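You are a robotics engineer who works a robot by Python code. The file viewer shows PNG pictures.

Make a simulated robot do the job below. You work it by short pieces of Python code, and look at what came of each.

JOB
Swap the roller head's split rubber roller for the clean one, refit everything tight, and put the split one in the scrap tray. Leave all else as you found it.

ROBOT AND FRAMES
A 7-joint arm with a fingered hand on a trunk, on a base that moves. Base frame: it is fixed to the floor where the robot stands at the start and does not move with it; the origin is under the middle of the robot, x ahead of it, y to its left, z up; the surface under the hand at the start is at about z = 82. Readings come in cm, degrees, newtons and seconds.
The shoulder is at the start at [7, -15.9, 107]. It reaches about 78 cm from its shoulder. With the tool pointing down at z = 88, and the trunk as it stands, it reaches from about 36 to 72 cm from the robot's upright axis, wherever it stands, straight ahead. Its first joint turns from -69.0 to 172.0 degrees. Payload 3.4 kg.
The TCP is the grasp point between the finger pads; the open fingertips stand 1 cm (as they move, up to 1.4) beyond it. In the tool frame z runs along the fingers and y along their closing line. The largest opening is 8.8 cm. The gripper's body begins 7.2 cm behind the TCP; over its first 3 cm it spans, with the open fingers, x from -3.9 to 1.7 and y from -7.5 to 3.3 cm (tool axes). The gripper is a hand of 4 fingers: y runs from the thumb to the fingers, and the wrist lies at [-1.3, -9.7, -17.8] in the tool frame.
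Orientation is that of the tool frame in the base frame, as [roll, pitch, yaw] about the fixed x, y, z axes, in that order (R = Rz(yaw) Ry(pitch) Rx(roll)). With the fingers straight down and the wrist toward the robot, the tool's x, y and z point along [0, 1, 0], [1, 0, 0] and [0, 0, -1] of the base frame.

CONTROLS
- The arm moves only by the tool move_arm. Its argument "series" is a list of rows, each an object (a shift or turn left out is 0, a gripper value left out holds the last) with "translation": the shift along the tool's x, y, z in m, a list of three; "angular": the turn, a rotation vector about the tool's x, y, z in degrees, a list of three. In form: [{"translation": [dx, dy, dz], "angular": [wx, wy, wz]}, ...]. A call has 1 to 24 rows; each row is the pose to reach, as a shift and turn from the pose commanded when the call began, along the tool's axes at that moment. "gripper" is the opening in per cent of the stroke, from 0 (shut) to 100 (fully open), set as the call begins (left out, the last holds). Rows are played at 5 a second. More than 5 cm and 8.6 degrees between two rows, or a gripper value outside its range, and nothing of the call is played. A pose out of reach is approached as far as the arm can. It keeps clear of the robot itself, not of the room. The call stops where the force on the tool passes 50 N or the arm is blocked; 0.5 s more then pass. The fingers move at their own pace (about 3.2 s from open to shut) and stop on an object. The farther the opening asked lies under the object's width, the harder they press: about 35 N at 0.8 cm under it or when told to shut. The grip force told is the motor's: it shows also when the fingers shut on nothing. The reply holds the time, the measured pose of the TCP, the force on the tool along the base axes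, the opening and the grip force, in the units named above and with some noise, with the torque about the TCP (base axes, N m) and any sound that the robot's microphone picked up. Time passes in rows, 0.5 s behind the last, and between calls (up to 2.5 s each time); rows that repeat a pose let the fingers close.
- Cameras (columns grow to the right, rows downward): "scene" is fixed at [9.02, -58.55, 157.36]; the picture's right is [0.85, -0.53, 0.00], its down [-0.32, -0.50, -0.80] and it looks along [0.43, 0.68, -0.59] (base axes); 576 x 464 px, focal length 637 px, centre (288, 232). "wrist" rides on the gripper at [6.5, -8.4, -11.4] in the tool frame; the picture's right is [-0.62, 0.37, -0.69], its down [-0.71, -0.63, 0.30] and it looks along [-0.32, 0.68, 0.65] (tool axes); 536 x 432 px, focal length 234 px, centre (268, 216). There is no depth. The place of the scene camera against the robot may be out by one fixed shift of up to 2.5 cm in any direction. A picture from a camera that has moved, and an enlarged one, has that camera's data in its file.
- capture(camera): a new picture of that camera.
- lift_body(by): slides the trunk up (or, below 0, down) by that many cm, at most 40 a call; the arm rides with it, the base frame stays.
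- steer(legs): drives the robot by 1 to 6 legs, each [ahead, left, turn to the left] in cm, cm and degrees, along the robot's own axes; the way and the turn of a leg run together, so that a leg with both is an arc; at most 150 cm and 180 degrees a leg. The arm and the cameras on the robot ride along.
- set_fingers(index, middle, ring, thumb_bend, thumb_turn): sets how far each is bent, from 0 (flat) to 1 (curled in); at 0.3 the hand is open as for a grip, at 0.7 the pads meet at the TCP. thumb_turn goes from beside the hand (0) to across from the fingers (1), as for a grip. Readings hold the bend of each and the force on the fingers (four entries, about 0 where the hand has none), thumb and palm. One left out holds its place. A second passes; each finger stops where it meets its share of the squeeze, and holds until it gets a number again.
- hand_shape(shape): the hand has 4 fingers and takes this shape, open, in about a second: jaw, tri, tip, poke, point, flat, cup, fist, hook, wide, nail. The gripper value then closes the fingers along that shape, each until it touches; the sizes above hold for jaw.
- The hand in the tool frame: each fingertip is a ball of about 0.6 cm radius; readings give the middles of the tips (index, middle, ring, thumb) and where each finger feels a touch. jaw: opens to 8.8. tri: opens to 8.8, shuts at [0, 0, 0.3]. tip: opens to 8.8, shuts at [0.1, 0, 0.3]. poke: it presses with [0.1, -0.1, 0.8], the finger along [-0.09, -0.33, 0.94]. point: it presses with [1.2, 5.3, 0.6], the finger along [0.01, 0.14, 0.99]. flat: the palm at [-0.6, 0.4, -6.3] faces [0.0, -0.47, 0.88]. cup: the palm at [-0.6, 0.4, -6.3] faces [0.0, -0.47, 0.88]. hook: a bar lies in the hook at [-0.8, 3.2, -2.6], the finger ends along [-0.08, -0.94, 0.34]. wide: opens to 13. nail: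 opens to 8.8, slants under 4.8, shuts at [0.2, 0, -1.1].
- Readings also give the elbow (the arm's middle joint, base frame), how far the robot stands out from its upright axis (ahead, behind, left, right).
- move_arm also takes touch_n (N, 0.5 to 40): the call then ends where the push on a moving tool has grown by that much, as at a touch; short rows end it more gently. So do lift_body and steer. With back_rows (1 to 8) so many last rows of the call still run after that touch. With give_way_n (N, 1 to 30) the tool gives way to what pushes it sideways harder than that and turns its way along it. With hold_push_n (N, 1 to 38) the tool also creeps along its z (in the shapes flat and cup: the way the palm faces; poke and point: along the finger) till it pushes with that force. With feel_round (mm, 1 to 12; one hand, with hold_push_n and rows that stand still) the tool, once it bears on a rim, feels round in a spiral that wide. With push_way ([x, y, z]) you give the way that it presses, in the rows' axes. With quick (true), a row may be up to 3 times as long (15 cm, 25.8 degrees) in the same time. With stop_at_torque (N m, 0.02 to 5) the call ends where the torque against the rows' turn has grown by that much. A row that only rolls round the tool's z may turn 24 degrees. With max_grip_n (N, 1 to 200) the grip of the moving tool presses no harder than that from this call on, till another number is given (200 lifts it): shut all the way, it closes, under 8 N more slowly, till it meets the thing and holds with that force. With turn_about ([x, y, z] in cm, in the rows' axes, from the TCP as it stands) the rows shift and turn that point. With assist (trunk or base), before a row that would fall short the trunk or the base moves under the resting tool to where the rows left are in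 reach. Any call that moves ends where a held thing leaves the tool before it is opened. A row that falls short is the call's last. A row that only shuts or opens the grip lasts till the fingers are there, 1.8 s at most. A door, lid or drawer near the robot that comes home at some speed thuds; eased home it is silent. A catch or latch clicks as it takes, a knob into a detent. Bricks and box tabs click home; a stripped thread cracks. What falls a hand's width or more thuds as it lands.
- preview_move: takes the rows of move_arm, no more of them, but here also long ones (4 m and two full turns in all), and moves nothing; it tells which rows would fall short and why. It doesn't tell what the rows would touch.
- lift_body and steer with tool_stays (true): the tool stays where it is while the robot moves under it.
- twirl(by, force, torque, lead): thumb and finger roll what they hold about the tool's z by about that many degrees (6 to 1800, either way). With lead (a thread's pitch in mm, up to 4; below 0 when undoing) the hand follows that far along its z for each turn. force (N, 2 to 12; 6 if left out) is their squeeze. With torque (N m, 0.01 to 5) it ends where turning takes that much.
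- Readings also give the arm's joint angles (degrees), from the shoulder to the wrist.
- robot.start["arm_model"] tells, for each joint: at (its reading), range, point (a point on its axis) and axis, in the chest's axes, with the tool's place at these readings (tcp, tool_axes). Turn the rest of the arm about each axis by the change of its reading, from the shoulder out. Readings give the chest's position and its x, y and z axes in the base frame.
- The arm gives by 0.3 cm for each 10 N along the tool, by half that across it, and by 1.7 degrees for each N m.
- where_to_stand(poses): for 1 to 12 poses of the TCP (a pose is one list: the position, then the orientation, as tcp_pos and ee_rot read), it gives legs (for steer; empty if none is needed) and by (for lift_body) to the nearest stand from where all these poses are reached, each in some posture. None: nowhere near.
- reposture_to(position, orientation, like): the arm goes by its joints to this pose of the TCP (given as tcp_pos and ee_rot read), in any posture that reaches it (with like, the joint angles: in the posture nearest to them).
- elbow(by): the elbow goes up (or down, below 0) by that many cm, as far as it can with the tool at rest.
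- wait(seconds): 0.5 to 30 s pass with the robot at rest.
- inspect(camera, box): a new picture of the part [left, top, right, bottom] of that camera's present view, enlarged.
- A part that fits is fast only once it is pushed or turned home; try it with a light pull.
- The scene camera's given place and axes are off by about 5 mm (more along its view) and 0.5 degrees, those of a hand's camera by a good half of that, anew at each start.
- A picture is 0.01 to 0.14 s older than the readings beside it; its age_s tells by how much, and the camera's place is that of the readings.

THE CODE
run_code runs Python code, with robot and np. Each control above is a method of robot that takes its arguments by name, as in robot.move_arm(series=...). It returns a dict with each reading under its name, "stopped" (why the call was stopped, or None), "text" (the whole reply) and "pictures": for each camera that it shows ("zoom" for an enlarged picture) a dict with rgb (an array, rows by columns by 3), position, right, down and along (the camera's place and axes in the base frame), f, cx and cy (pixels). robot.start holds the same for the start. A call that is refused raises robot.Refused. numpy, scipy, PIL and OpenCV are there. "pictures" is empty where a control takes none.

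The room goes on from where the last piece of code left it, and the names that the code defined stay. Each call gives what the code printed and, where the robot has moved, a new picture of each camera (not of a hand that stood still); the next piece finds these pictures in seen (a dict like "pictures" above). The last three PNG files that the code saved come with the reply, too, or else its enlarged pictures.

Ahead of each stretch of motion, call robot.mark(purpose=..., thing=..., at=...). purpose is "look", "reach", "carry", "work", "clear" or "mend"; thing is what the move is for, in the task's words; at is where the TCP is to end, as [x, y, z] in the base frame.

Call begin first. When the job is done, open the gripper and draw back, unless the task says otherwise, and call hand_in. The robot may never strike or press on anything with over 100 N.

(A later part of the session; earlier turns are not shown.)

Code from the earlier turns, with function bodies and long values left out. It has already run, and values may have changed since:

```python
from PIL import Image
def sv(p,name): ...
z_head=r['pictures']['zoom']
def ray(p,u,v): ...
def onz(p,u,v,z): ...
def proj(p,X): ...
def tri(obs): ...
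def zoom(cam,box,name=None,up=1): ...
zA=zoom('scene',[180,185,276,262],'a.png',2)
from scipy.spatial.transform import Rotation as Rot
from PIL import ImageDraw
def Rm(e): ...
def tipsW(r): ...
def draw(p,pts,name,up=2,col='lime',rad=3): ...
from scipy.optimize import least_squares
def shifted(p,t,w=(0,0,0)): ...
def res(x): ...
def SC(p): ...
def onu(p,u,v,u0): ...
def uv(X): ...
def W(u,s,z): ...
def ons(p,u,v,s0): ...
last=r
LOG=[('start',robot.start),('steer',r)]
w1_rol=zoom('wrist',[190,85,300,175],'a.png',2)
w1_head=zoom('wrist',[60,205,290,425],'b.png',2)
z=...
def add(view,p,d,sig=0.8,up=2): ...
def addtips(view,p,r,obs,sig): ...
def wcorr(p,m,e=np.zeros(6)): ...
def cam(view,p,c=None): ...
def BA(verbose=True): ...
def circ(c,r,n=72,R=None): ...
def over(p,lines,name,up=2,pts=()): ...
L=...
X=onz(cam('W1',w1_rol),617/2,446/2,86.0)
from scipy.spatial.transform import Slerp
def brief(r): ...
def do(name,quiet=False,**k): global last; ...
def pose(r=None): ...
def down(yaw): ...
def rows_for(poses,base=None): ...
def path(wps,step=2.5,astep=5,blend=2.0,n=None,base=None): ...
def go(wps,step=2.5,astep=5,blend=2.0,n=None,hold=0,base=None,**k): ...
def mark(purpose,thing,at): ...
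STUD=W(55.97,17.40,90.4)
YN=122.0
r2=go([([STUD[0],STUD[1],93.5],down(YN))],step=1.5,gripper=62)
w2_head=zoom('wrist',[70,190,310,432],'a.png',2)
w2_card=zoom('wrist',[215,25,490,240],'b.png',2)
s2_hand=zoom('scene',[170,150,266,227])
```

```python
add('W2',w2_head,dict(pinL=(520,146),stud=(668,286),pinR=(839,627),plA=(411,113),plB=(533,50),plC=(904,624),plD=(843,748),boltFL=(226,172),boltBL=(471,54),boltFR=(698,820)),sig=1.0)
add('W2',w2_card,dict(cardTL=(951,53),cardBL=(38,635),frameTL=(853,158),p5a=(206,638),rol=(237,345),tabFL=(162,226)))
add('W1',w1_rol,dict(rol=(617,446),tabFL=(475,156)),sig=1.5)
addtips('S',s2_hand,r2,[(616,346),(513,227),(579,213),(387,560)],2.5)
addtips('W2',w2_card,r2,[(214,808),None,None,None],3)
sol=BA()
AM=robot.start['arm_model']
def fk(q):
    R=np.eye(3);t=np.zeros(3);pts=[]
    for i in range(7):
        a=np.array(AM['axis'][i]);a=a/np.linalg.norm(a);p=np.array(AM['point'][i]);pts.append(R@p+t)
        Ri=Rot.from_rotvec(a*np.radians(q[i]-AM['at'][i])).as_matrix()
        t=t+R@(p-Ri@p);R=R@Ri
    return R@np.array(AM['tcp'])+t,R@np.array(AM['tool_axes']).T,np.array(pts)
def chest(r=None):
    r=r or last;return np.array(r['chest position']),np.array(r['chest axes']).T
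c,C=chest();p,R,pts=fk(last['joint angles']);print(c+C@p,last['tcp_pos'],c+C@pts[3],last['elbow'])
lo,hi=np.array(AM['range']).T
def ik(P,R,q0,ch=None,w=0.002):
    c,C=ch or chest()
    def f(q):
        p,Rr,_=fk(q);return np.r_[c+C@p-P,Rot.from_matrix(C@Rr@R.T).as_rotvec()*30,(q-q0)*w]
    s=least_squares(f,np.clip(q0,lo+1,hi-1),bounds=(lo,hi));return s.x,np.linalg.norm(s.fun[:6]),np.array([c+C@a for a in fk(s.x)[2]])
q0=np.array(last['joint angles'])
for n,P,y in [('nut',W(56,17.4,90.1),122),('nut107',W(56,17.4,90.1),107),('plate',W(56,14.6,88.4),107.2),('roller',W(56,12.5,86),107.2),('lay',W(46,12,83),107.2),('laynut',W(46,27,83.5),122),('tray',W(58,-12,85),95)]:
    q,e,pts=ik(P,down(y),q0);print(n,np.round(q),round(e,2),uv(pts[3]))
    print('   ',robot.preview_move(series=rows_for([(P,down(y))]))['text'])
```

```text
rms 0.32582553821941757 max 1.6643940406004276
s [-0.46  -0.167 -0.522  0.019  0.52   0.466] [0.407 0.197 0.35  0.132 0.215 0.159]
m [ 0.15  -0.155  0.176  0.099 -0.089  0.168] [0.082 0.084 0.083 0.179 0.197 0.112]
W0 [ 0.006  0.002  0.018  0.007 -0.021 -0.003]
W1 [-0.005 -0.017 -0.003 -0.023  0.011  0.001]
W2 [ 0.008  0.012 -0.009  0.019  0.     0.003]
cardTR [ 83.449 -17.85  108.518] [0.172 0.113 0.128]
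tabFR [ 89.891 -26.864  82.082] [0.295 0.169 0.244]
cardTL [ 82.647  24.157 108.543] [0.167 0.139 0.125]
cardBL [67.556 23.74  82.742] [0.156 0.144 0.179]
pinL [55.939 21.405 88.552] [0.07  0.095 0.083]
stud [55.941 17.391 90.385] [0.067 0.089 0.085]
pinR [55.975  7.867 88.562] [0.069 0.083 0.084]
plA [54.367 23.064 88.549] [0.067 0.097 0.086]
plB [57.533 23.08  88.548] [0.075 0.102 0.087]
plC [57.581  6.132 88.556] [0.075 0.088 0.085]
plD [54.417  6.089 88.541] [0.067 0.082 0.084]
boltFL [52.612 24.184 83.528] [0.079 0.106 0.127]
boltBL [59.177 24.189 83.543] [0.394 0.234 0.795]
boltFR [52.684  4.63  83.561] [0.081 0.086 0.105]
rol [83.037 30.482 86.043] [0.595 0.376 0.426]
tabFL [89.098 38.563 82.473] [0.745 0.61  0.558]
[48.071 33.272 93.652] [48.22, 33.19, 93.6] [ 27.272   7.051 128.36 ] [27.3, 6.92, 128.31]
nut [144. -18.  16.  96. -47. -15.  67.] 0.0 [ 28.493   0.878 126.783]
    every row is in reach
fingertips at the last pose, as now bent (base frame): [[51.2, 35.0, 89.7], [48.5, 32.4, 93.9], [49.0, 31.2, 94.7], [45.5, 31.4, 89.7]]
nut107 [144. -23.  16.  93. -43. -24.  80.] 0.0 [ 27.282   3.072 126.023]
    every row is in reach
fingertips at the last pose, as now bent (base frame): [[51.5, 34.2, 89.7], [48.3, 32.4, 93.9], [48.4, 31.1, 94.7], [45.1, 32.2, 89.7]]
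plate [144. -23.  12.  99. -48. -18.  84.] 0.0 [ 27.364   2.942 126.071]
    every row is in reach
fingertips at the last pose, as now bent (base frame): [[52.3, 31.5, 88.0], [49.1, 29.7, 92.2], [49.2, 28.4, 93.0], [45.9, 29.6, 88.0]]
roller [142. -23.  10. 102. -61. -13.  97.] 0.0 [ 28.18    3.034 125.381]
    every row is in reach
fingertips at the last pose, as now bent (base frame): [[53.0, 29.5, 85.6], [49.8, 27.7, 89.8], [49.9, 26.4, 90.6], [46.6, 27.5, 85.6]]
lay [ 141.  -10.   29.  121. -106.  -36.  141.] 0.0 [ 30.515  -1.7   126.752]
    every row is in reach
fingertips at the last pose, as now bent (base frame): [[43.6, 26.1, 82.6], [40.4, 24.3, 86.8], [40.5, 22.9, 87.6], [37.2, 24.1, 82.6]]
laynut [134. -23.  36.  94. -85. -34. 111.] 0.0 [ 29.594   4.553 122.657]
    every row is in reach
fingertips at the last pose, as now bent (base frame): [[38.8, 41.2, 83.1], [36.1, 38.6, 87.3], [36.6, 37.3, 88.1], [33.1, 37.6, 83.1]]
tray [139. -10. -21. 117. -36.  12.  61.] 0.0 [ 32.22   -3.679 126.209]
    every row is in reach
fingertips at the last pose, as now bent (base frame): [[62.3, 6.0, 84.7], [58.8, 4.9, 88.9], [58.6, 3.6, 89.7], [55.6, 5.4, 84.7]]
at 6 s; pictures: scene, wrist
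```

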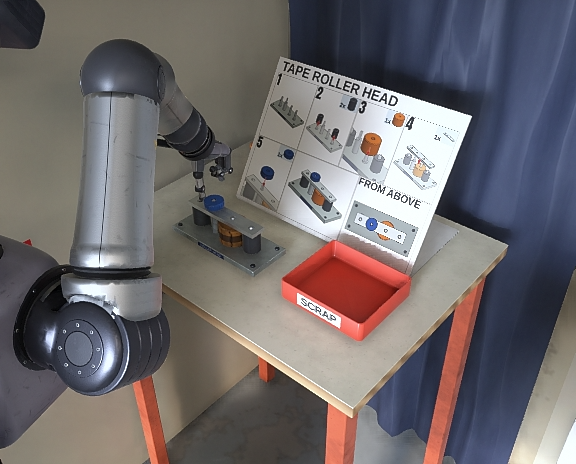

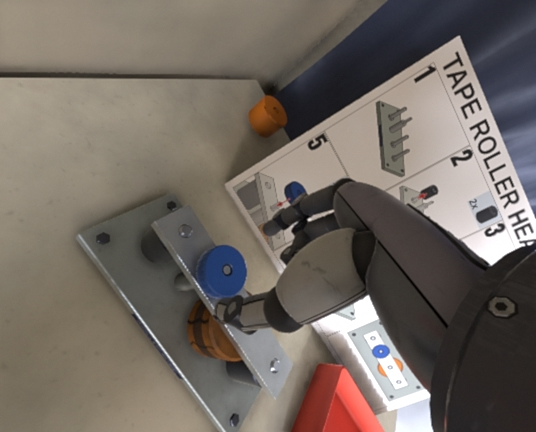

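```python
def ikq(P,R,q0,j,val,ch=None):
    c,C=ch or chest()
    def f(q):
        p,Rr,_=fk(q);return np.r_[c+C@p-P,Rot.from_matrix(C@Rr@R.T).as_rotvec()*30,(q-q0)*0.001,(q[j]-val)*0.3]
    s=least_squares(f,np.clip(q0,lo+1,hi-1),bounds=(lo,hi));return s.x,np.linalg.norm(s.fun[:6]),np.array([c+C@a for a in fk(s.x)[2]])
for n,P,y in [('nut',W(56,17.4,90.1),122),('plate',W(56,14.6,88.4),107.2),('lay',W(46,12,83),107.2),('tray',W(58,-12,85),107)]:
    q=q0.copy()
    for v in (145,135,125,115,100,85):
        q,e,pts=ikq(P,down(y),q,0,v);print(n,np.round(q),round(e,2),uv(pts[3]))
P=W(55.94,17.39,90.1)
print(robot.preview_move(series=rows_for([(P,down(y)) for y in (122,110,100,90,80,70,60)]))['text'])
```

```text
nut [145. -21.  13.  96. -32. -12.  56.] 0.0 [ 27.519   2.114 126.607]
nut [135.   2.  34.  96. -85. -34.  88.] 0.0 [ 34.299  -6.416 125.133]
nut [125.  13.  48.  96. -98. -48.  87.] 0.0 [ 37.826 -10.757 121.335]
nut [ 115.   20.   61.   96. -107.  -59.   84.] 0.0 [ 39.891 -13.235 117.212]
nut [ 100.   25.   79.   96. -118.  -72.   78.] 0.0 [ 41.413 -14.959 111.1  ]
nut [  85.   26.   98.   96. -129.  -83.   71.] 0.0 [ 41.639 -15.046 105.085]
plate [144. -23.  12.  99. -48. -17.  84.] 0.11 [ 27.279   2.922 126.148]
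plate [135.  -0.  31.  99. -86. -40. 103.] 0.0 [ 34.088  -5.554 125.058]
plate [ 125.   12.   46.   99. -100.  -55.  102.] 0.0 [ 37.821 -10.375 121.29 ]
plate [ 115.   20.   58.   99. -109.  -66.   99.] 0.0 [ 39.931 -13.165 117.116]
plate [ 100.   26.   77.   99. -120.  -79.   93.] 0.0 [ 41.411 -15.226 110.948]
plate [  85.   27.   94.   99. -131.  -90.   85.] 0.0 [ 41.572 -15.622 104.948]
lay [ 145.  -17.   26.  121. -105.  -28.  145.] 0.0 [ 27.982   0.867 127.162]
lay [ 135.    0.   35.  121. -109.  -46.  136.] 0.0 [ 34.009  -5.523 125.134]
lay [ 125.   12.   44.  121. -114.  -60.  129.] 0.0 [ 37.83  -10.266 121.257]
lay [ 115.   21.   54.  121. -119.  -71.  123.] 0.0 [ 40.006 -13.545 116.887]
lay [ 100.   28.   68.  121. -127.  -84.  114.] 0.0 [ 41.319 -16.537 110.46 ]
lay [  85.   32.   83.  121. -134.  -94.  106.] 0.0 [ 41.165 -17.996 104.444]
tray [ 145.   14.  -11.  117. -164.  -11.  160.] 0.02 [ 32.712 -14.869 127.597]
tray [ 142.   12.  -10.  114. -164.  -11.  162.] 1.41 [ 33.69  -13.77  126.746]
tray [ 139.   10.  -10.  112. -164.  -11.  164.] 2.77 [ 34.588 -12.742 125.831]
tray [ 136.    9.  -10.  109. -164.  -10.  166.] 4.13 [ 35.411 -11.731 124.856]
tray [ 131.    6.  -10.  105. -164.  -10.  169.] 6.17 [ 36.501 -10.124 123.28 ]
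tray [ 127.    4.  -11.  101. -164.   -9.  172.] 8.21 [ 37.453  -8.697 121.549]
every row is in reach
fingertips at the last pose, as now bent (base frame): [[51.2, 31.6, 89.7], [47.7, 32.7, 93.9], [46.7, 31.7, 94.7], [45.4, 34.9, 89.7]]
at 6 s; pictures: scene, wrist
```

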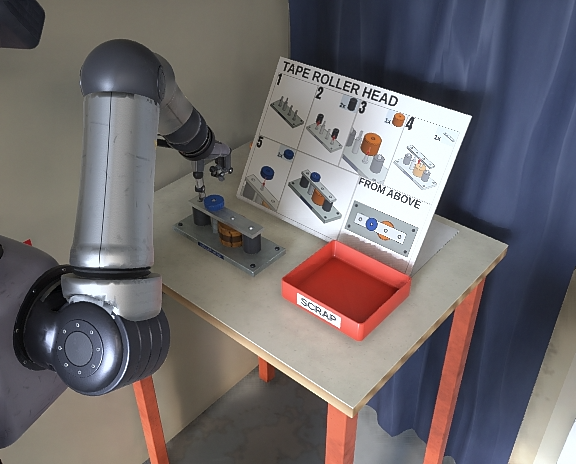

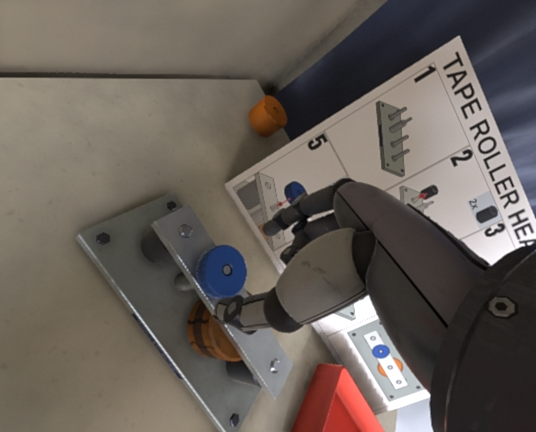

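```python
STUD=W(55.94,17.39,90.385)
NG=np.array([STUD[0],STUD[1],90.1])
mark('reach','thumb nut of the roller head',NG)
r3=go([(NG,down(YN))],step=1.0)
W3=r3['pictures']['wrist']
w3_head=zoom('wrist',[170,170,350,330]);over(cam('W3',w3_head),[circ(STUD,1.9)],'a.png',pts=tipsW(last))
mark('work','thumb nut of the roller head',NG+[0,0,0.12])
r=do('twirl',by=-360,lead=-1.25,force=8,torque=1.0)
z=zoom('scene',[170,160,266,237]);over(cam('S',z),[circ(STUD,1.9)],'b.png',pts=tipsW(last))
z=zoom('wrist',[170,170,350,330]);over(cam('Wx',z),[circ(STUD,1.9)],'c.png',pts=tipsW(last))
```

```text
t 7.3 stopped: None
 tcp [48.21, 33.19, 90.07] usz [55.869 17.45  90.07 ] rot [-180.0, 0.0, 122.1]
 contact_force: [0.3, 0.2, -0.4]
 torque: [0.0, -0.01, 0.01]
 finger_gap: 5.28
 finger_force: 0.1
 bend: [0.45, 0.93, 0.95, 0.46, 1.0]
 finger forces: [0.1, 0.0, 0.0, 0.0, 0.0, 0.0]
 fingertips: [[0.02, 3.32, 0.29], [-0.85, -0.34, -3.9], [-2.04, -0.64, -4.69], [0.03, -3.42, 0.29]]
 joint angles: [143.8, -15.9, 17.8, 96.7, -52.2, -15.8, 71.4]
 elbow: [27.64, 8.52, 126.9]
 joints allow a turn about the tool's z of: [0.0, -130.0]
Traceback (most recent call last):
  File "code17", line 6, in <module>
    W3=r3['pictures']['wrist']
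       ~~~~~~~~~~~~~~^^^^^^^^^
KeyError: 'wrist'
at 7 s; pictures: scene, wrist
```

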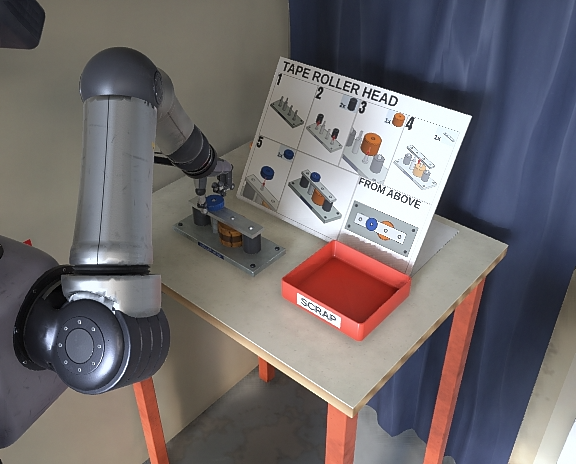

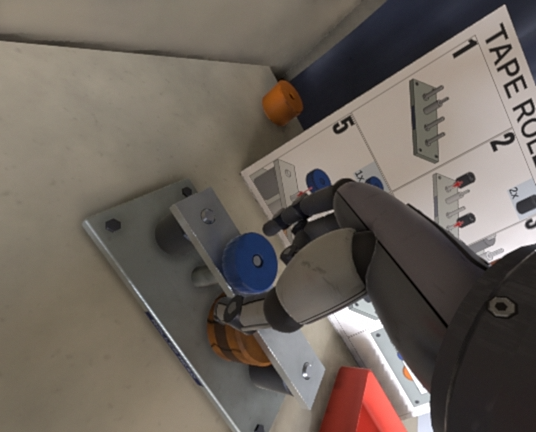

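```python
W3=seen['wrist']
w3_head=zoom('wrist',[170,170,350,330]);over(cam('W3',w3_head),[circ(STUD,1.9)],'a.png',pts=tipsW(last))
s3=zoom('scene',[170,160,266,237]);over(cam('S',s3),[circ(STUD,1.9)],'b.png',pts=tipsW(last))
```

```text
at 7 s; pictures: a.png, b.png
```

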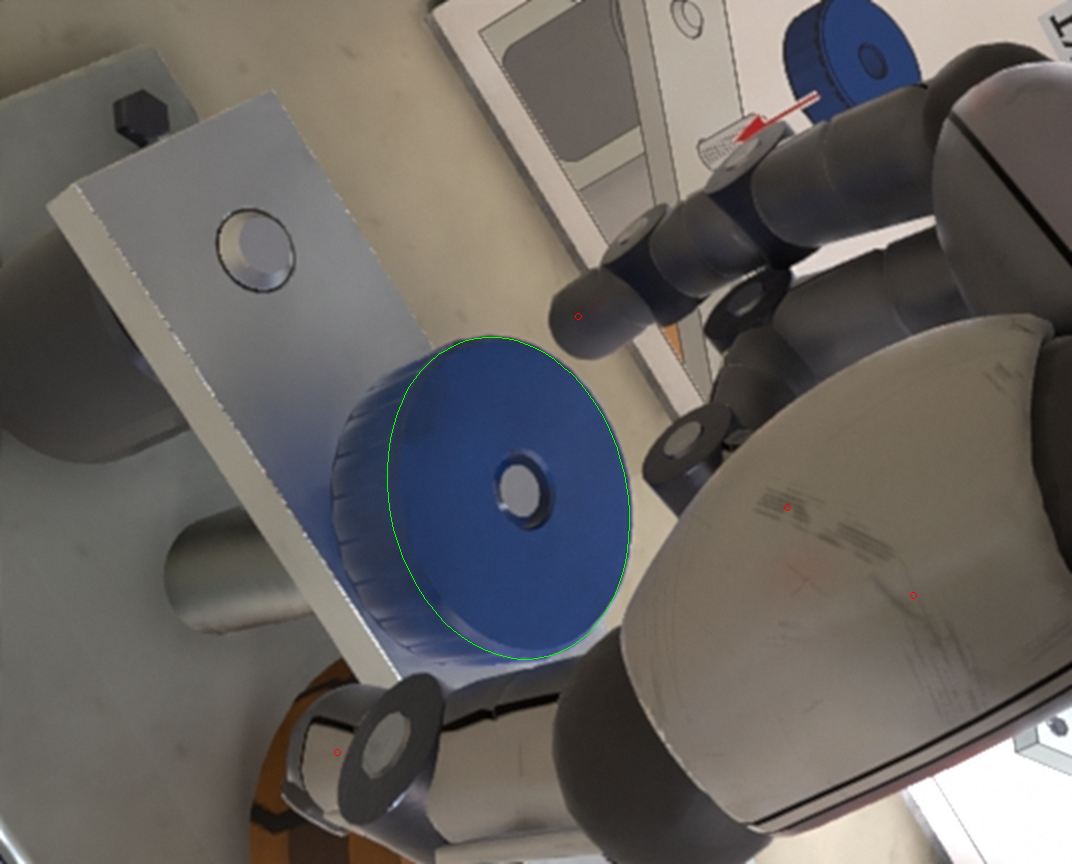

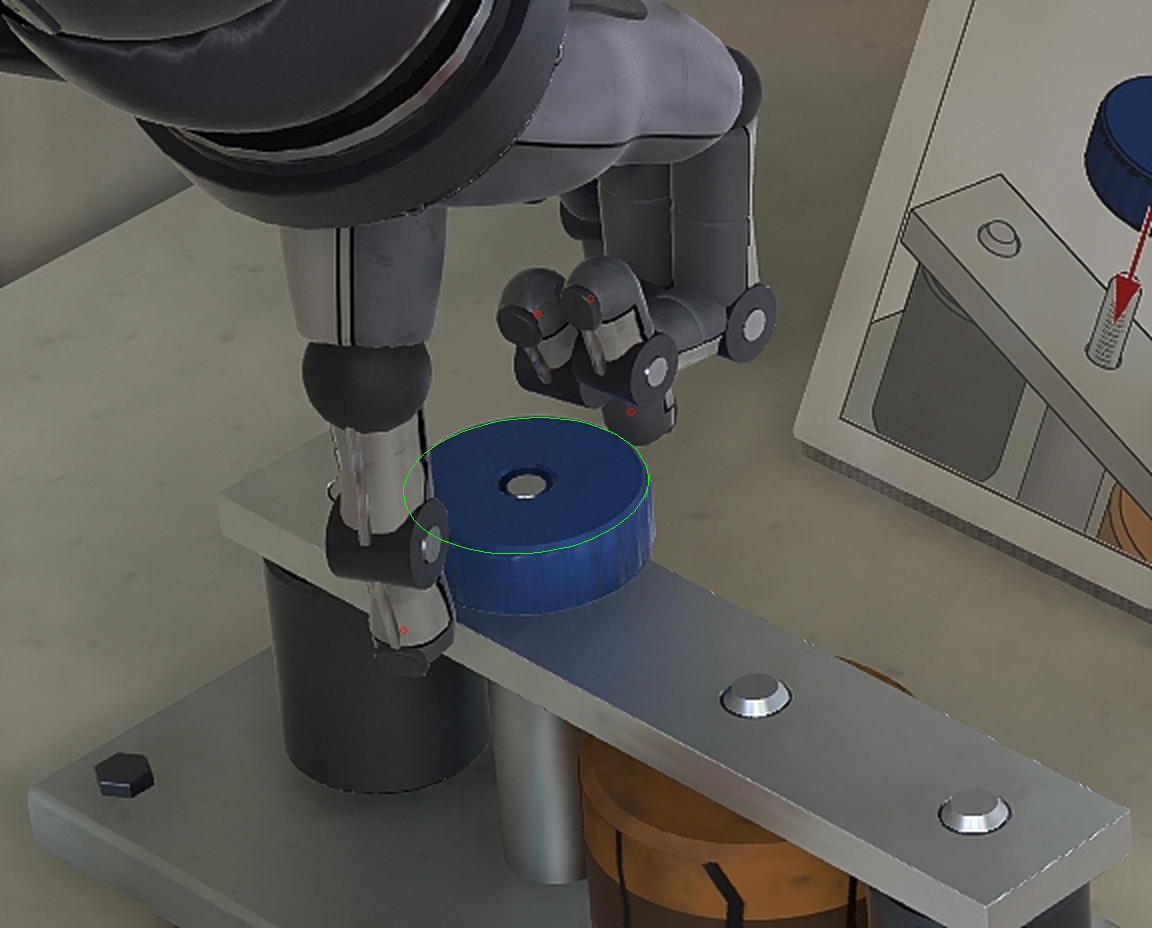

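```python
mark('work','thumb nut of the roller head',NG+[0,0,0.12])
r=do('twirl',by=-360,lead=-1.25,force=8,torque=1.0)
s4=zoom('scene',[170,160,266,237]);over(cam('S',s4),[circ(STUD,1.9)],'b.png',pts=tipsW(last))
w4=zoom('wrist',[170,170,350,330]);over(cam('Wx',w4),[circ(STUD,1.9)],'a.png',pts=tipsW(last))
```

```text
t 68.6 stopped: None
 tcp [48.31, 33.29, 90.26] usz [55.994 17.516 90.26 ] rot [-179.8, -0.7, -179.7]
 contact_force: [-0.2, 0.0, 0.2]
 mean force: [0.01, 0.14, -0.28]
 torque: [-0.03, -0.02, -0.02]
 finger_gap: 4.28
 finger_force: 0.1
 bend: [0.5, 0.94, 0.96, 0.51, 1.0]
 finger forces: [0.0, 0.1, 0.0, 0.0, 0.0, 0.1]
 fingertips: [[-0.03, 2.68, 0.44], [-0.71, -0.25, -3.99], [-2.04, -0.64, -4.69], [0.12, -2.9, 0.37]]
 joint angles: [120.0, 22.5, 48.1, 86.4, -43.0, -30.9, -21.8]
 elbow: [41.81, -2.6, 118.73]
 fingers rolled: -360.0
 strokes: 7
at 69 s; pictures: scene, wrist, b.png, a.png
```

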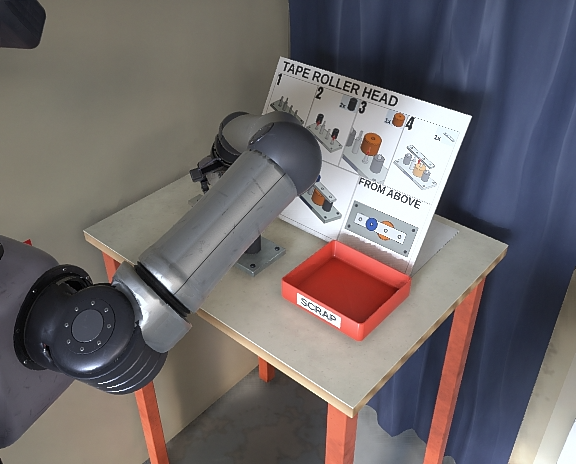

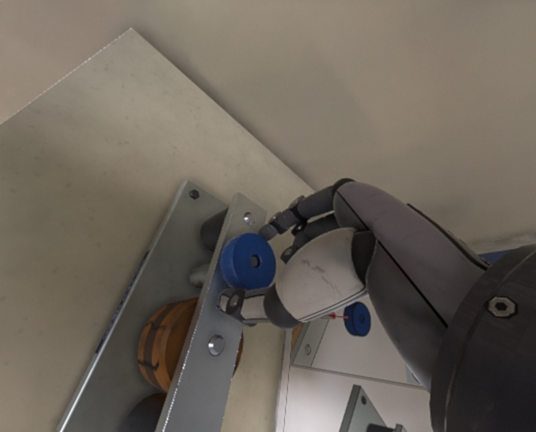

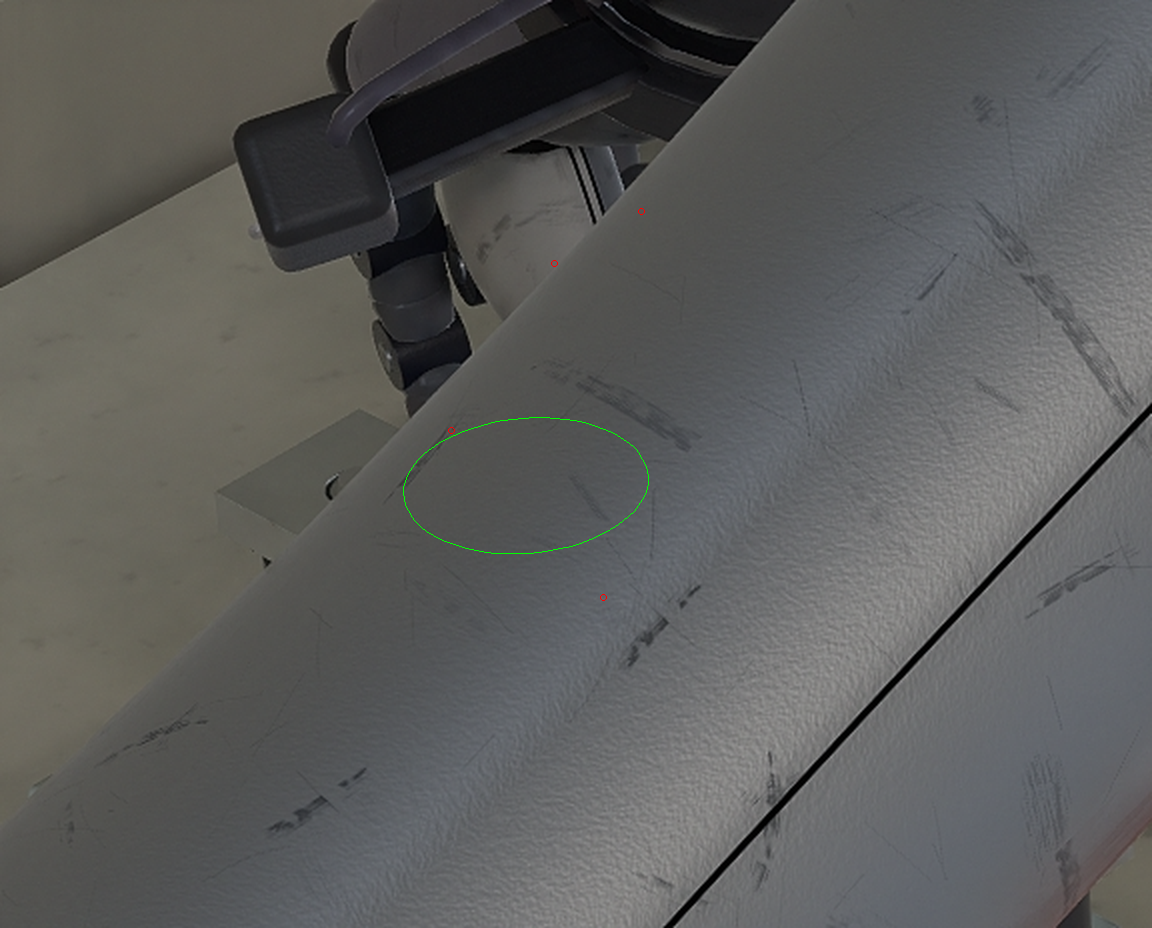

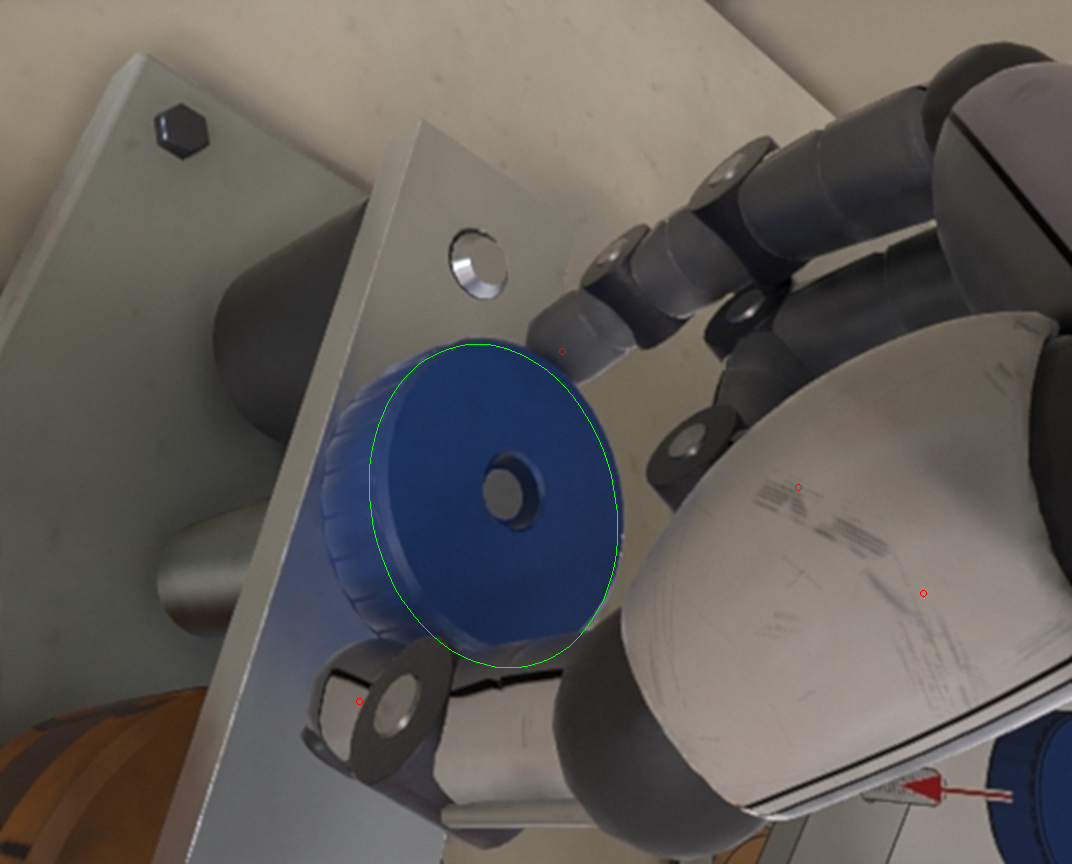

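```python
r4=last;W4=seen['wrist']
print(r4['text'])
def crop(p,box,k):
    return Image.fromarray(p['rgb']).crop(box).resize(((box[2]-box[0])*k,(box[3]-box[1])*k),Image.BICUBIC)
a=crop(w3_head,(230,215,290,275),10);b=crop(w4,(230,215,290,275),10)
im=Image.new('RGB',(1200,600));im.paste(a,(0,0));im.paste(b,(600,0));im=im.point(lambda v:min(255,int(v*1.8)));im.save('a.png')
print((proj(cam('W4',w4),STUD+[0,0,.1])-proj(cam('W4',w4),STUD))*10,'px per mm')
w4_head=zoom('wrist',[60,170,380,432],'b.png',2)
```

```text
t: 68.6
tcp_pos: [48.31, 33.29, 90.26]
ee_rot: [-179.8, -0.7, -179.7]
contact_force: [-0.2, 0.0, 0.2]
mean force: [0.01, 0.14, -0.28]
torque: [-0.03, -0.02, -0.02]
finger_gap: 4.28
finger_force: 0.1
shape: tip
bend: [0.5, 0.94, 0.96, 0.51, 1.0]
finger forces: [0.0, 0.1, 0.0, 0.0, 0.0, 0.1]
fingertips: [[-0.03, 2.68, 0.44], [-0.71, -0.25, -3.99], [-2.04, -0.64, -4.69], [0.12, -2.9, 0.37]]
joint angles: [120.0, 22.5, 48.1, 86.4, -43.0, -30.9, -21.8]
elbow: [41.81, -2.6, 118.73]
trunk travel left (down, up): [-69.3, 14.7]
robot x, y, heading: [2.67, 2.09, 32.0]
stands out: [60.3, 24.4, 25.8, 32.3]
chest position: [2.58, 1.76, 107.01]
chest axes: [[0.8478, 0.5302, -0.0009], [-0.5302, 0.8478, 0.0008], [0.0012, -0.0002, 1.0]]
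fingers rolled: -360.0
strokes: 7
[27.27  -7.679] px per mm
at 69 s; pictures: a.png, b.png
```

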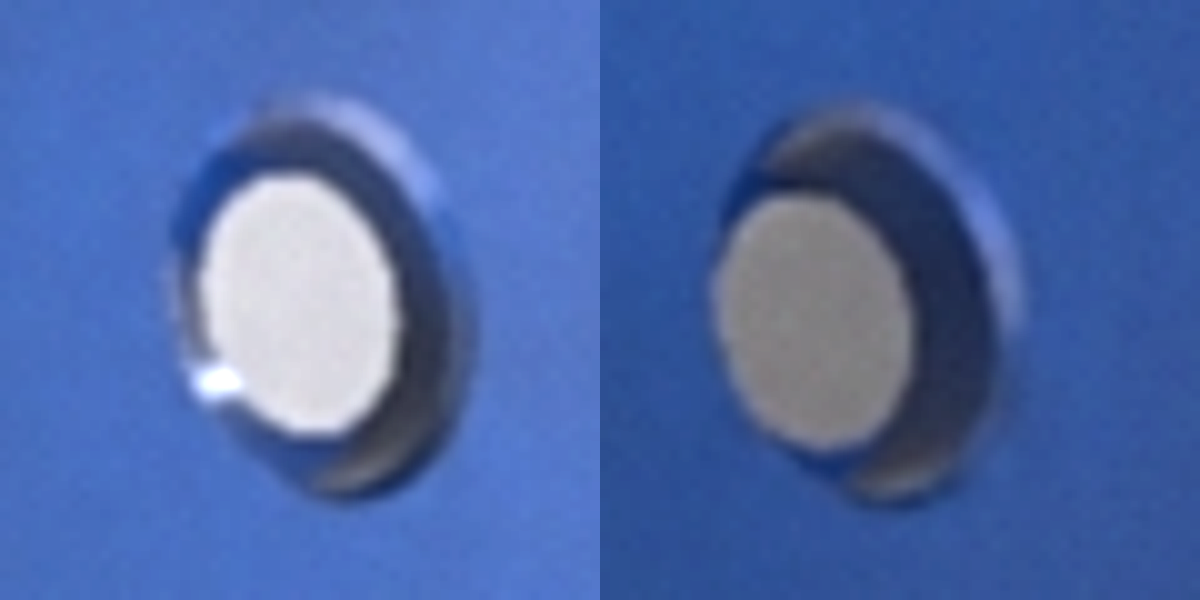

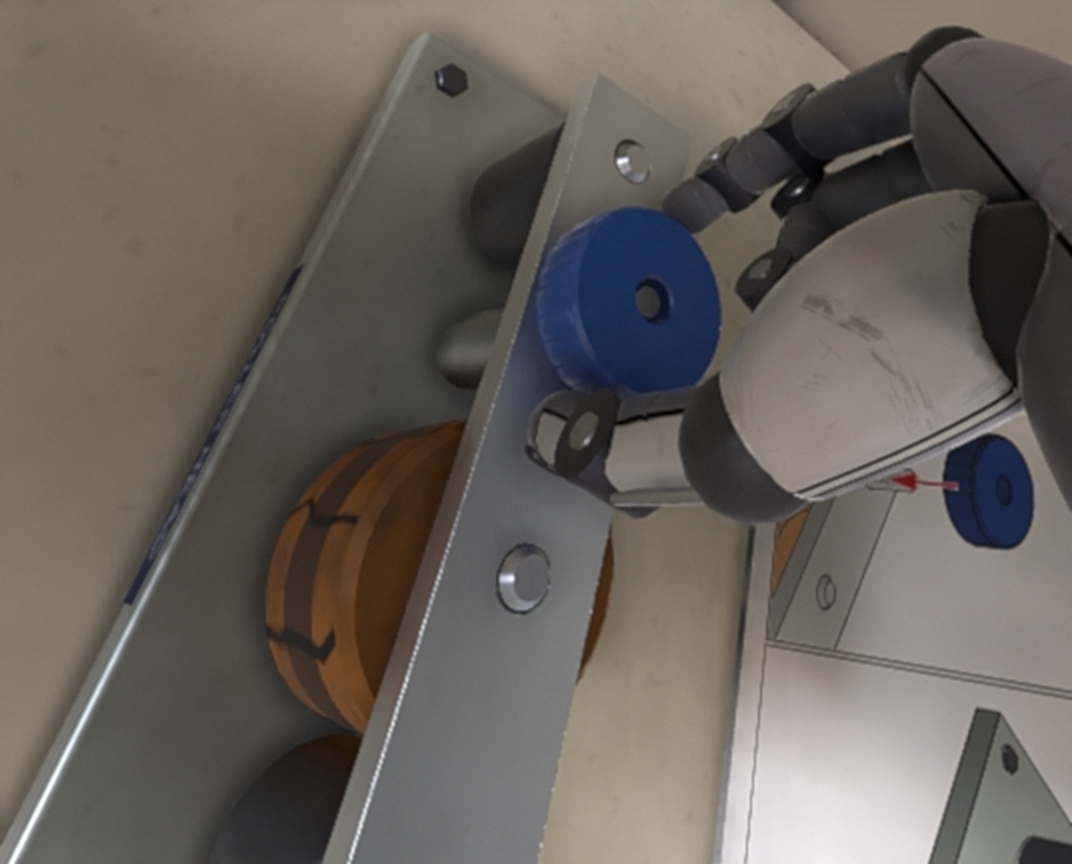

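```python
mark('work','thumb nut of the roller head',NG+[0,0,0.6])
def roll(a,n=5,**k):
    x=np.arange(1,n+1)/n;e=0.5*x+0.5*(3*x**2-2*x**3)
    return do('move_arm',series=[dict(angular=[0,0,float(a*t)]) for t in e],**k)
roll(58.3)
r=do('twirl',by=-1080,lead=-1.5,force=6)
s5=zoom('scene',[170,160,266,237]);over(cam('S',s5),[circ(STUD,1.9)],'b.png',pts=tipsW(last))
w5=zoom('wrist',[170,170,350,330]);over(cam('Wx',w5),[circ(STUD,1.9)],'a.png',pts=tipsW(last))
```

```text
t 70.8 stopped: None
 tcp [48.26, 33.31, 90.29] usz [55.952 17.549 90.29 ] rot [-179.4, 0.0, 122.2]
 contact_force: [0.1, 0.0, 0.1]
 torque: [-0.03, -0.02, 0.04]
 finger_gap: 4.34
 finger_force: 0.0
 bend: [0.5, 0.93, 0.95, 0.51, 1.0]
 finger forces: [0.1, 0.1, 0.0, 0.0, 0.1, 0.2]
 fingertips: [[-0.03, 2.68, 0.44], [-0.71, -0.25, -3.99], [-2.04, -0.64, -4.69], [0.01, -2.9, 0.28]]
 joint angles: [133.4, 4.4, 36.7, 96.1, -86.4, -37.0, 86.3]
 elbow: [35.58, 3.04, 124.66]
 joints allow a turn about the tool's z of: [100.0, -130.0]
t 138.5 stopped: None
 tcp [48.23, 33.16, 90.58] usz [55.879 17.415 90.58 ] rot [179.4, -0.8, -119.9]
 contact_force: [1.1, 0.8, 0.2]
 mean force: [0.29, 0.31, 0.93]
 torque: [0.0, -0.01, 0.0]
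 finger_gap: 4.24
 finger_force: 0.0
 bend: [0.5, 0.93, 0.96, 0.51, 1.0]
 finger forces: [0.0, 0.1, 0.0, 0.0, 0.0, 0.0]
 fingertips: [[-0.03, 2.77, 0.29], [-0.71, -0.25, -3.99], [-2.04, -0.64, -4.69], [0.0, -2.78, 0.14]]
 joint angles: [97.3, 10.2, 74.1, 42.6, -36.8, -85.3, -90.0]
 elbow: [41.5, 4.83, 109.78]
 fingers rolled: -602.0
 strokes: 6
at 139 s; pictures: scene, wrist, b.png, a.png
```

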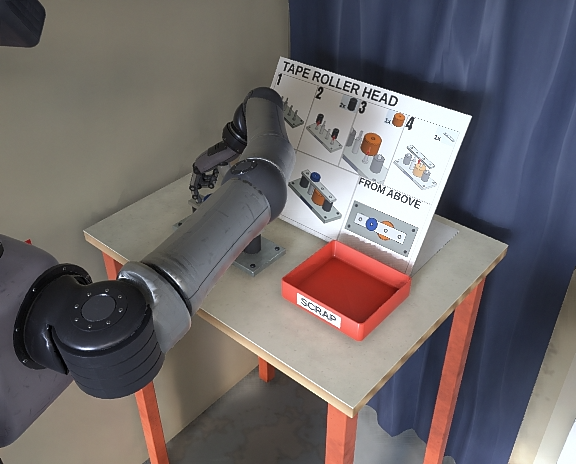

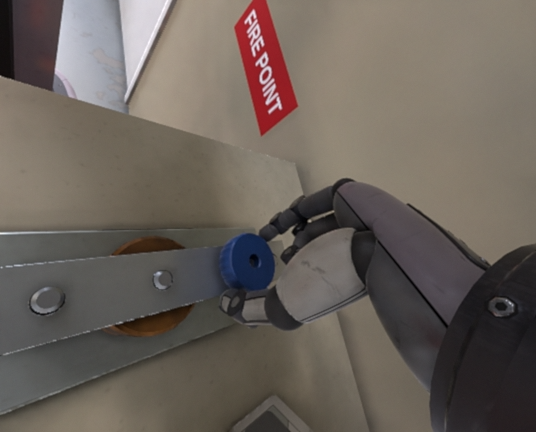

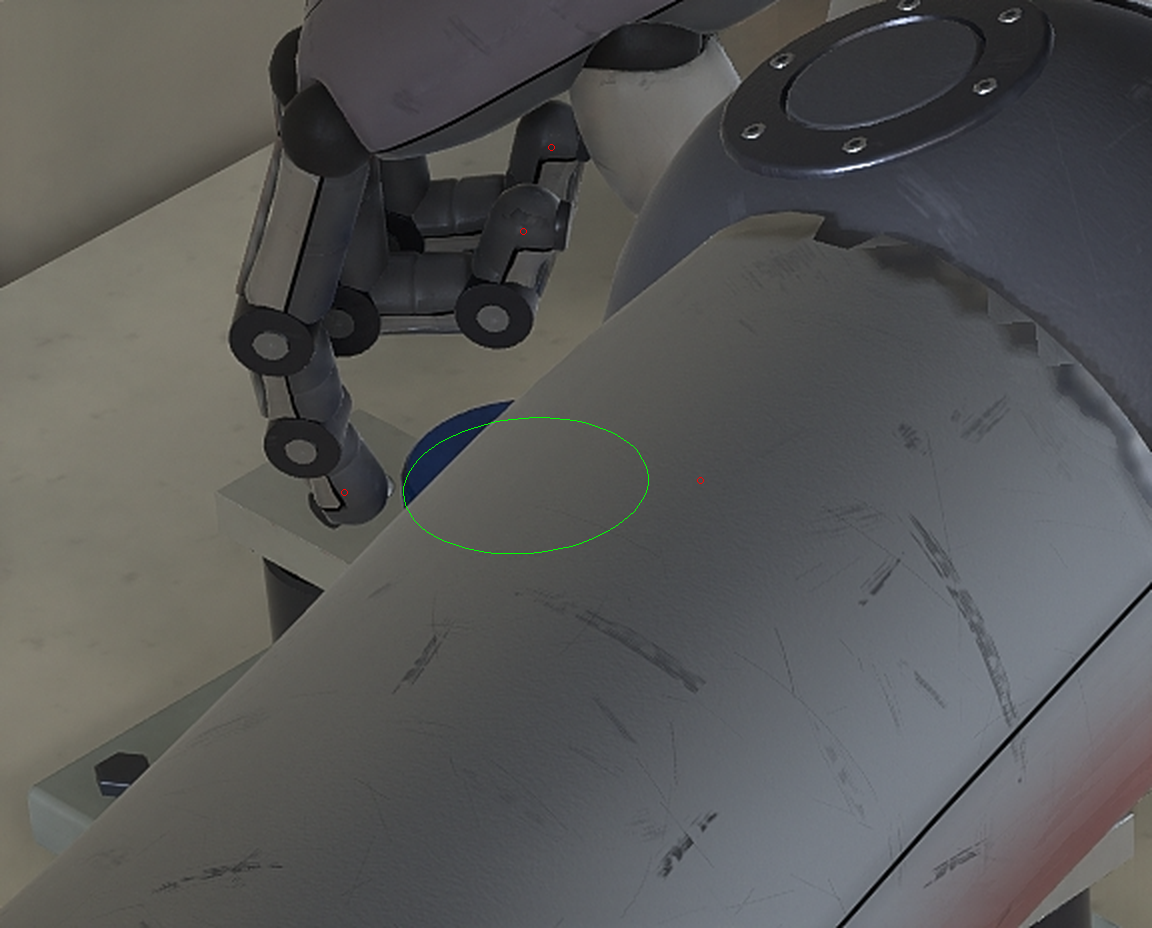

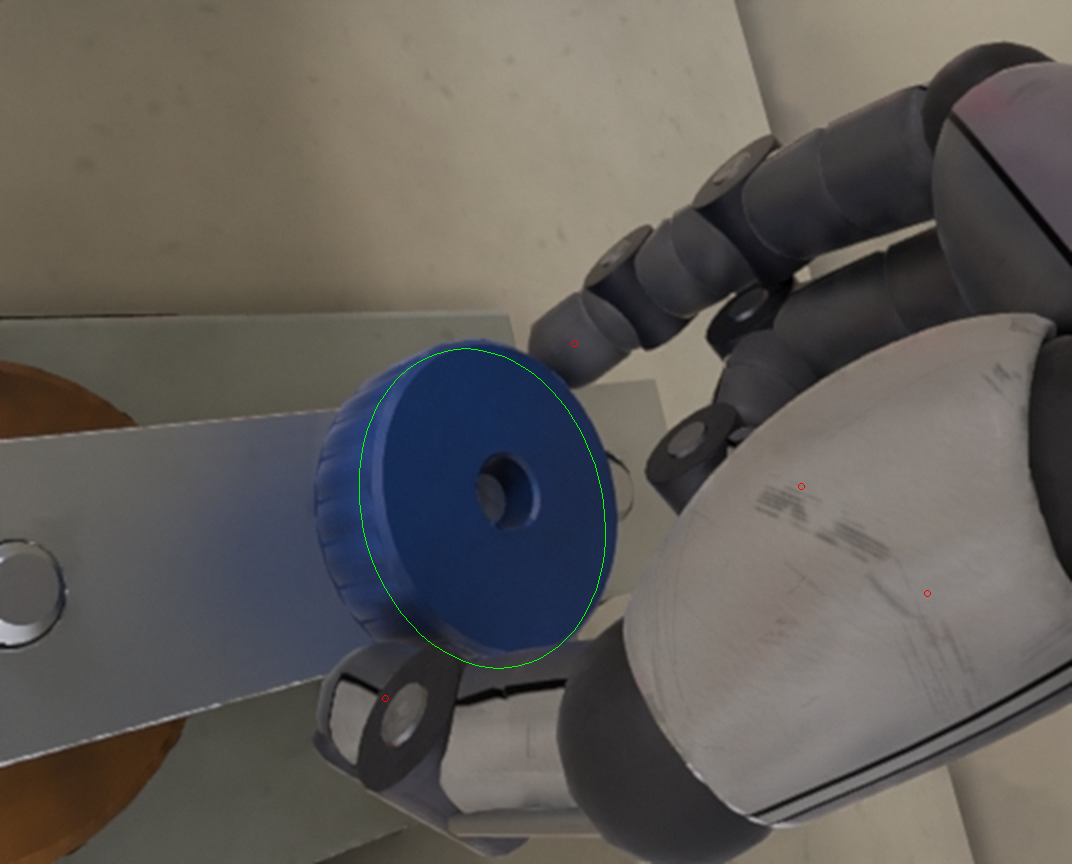

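```python
r5=last;W5=seen['wrist']
w5_room=zoom('wrist',[0,0,300,180],'c.png',2)
for q in [(128,103),(172,2),(56,72)]: print(uv(onz(cam('W5',W5),*q,0)),uv(ons(cam('W5',W5),*q,39.7)))
for q in [(262,135),(297,105),(234,28)]: print(uv(ons(cam('W5',W5),*q,39.7)))
w5_head=zoom('wrist',[0,170,300,412])
roll(135,n=8)
s6=zoom('scene',[170,160,266,237]);over(cam('S',s6),[circ(STUD+[0,0,.4],1.9)],'b.png',pts=tipsW(last))
w6=zoom('wrist',[170,170,350,330]);over(cam('Wx',w6),[circ(STUD+[0,0,.4],1.9)],'a.png',pts=tipsW(last))
```

```text
[-36.359  40.084   0.   ] [-35.272  39.7     1.188]
[-134.479   73.322    0.   ] [-37.214  39.7    51.816]
[-40.069  14.337   0.   ] [-382.266   39.7   -359.671]
[29.993 39.7   75.781]
[29.796 39.7   85.011]
[ 0.923 39.7   75.306]
t 141.2 stopped: None
 tcp [48.48, 33.27, 90.71] usz [56.15  17.446 90.71 ] rot [-179.0, -0.1, 105.1]
 contact_force: [-0.7, -0.7, 0.8]
 torque: [-0.01, 0.03, 0.01]
 finger_gap: 4.24
 finger_force: 0.0
 bend: [0.5, 0.93, 0.95, 0.5, 1.0]
 finger forces: [0.0, 0.0, 0.0, 0.0, 0.0, 0.0]
 fingertips: [[-0.03, 2.77, 0.29], [-0.74, -0.33, -3.86], [-2.04, -0.64, -4.69], [0.0, -2.78, 0.14]]
 joint angles: [137.5, -7.1, 30.4, 92.0, -71.4, -40.1, 95.8]
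 elbow: [31.54, 7.11, 125.63]
 joints allow a turn about the tool's z of: [40.0, -150.0]
at 141 s; pictures: scene, wrist, c.png, b.png, a.png
```

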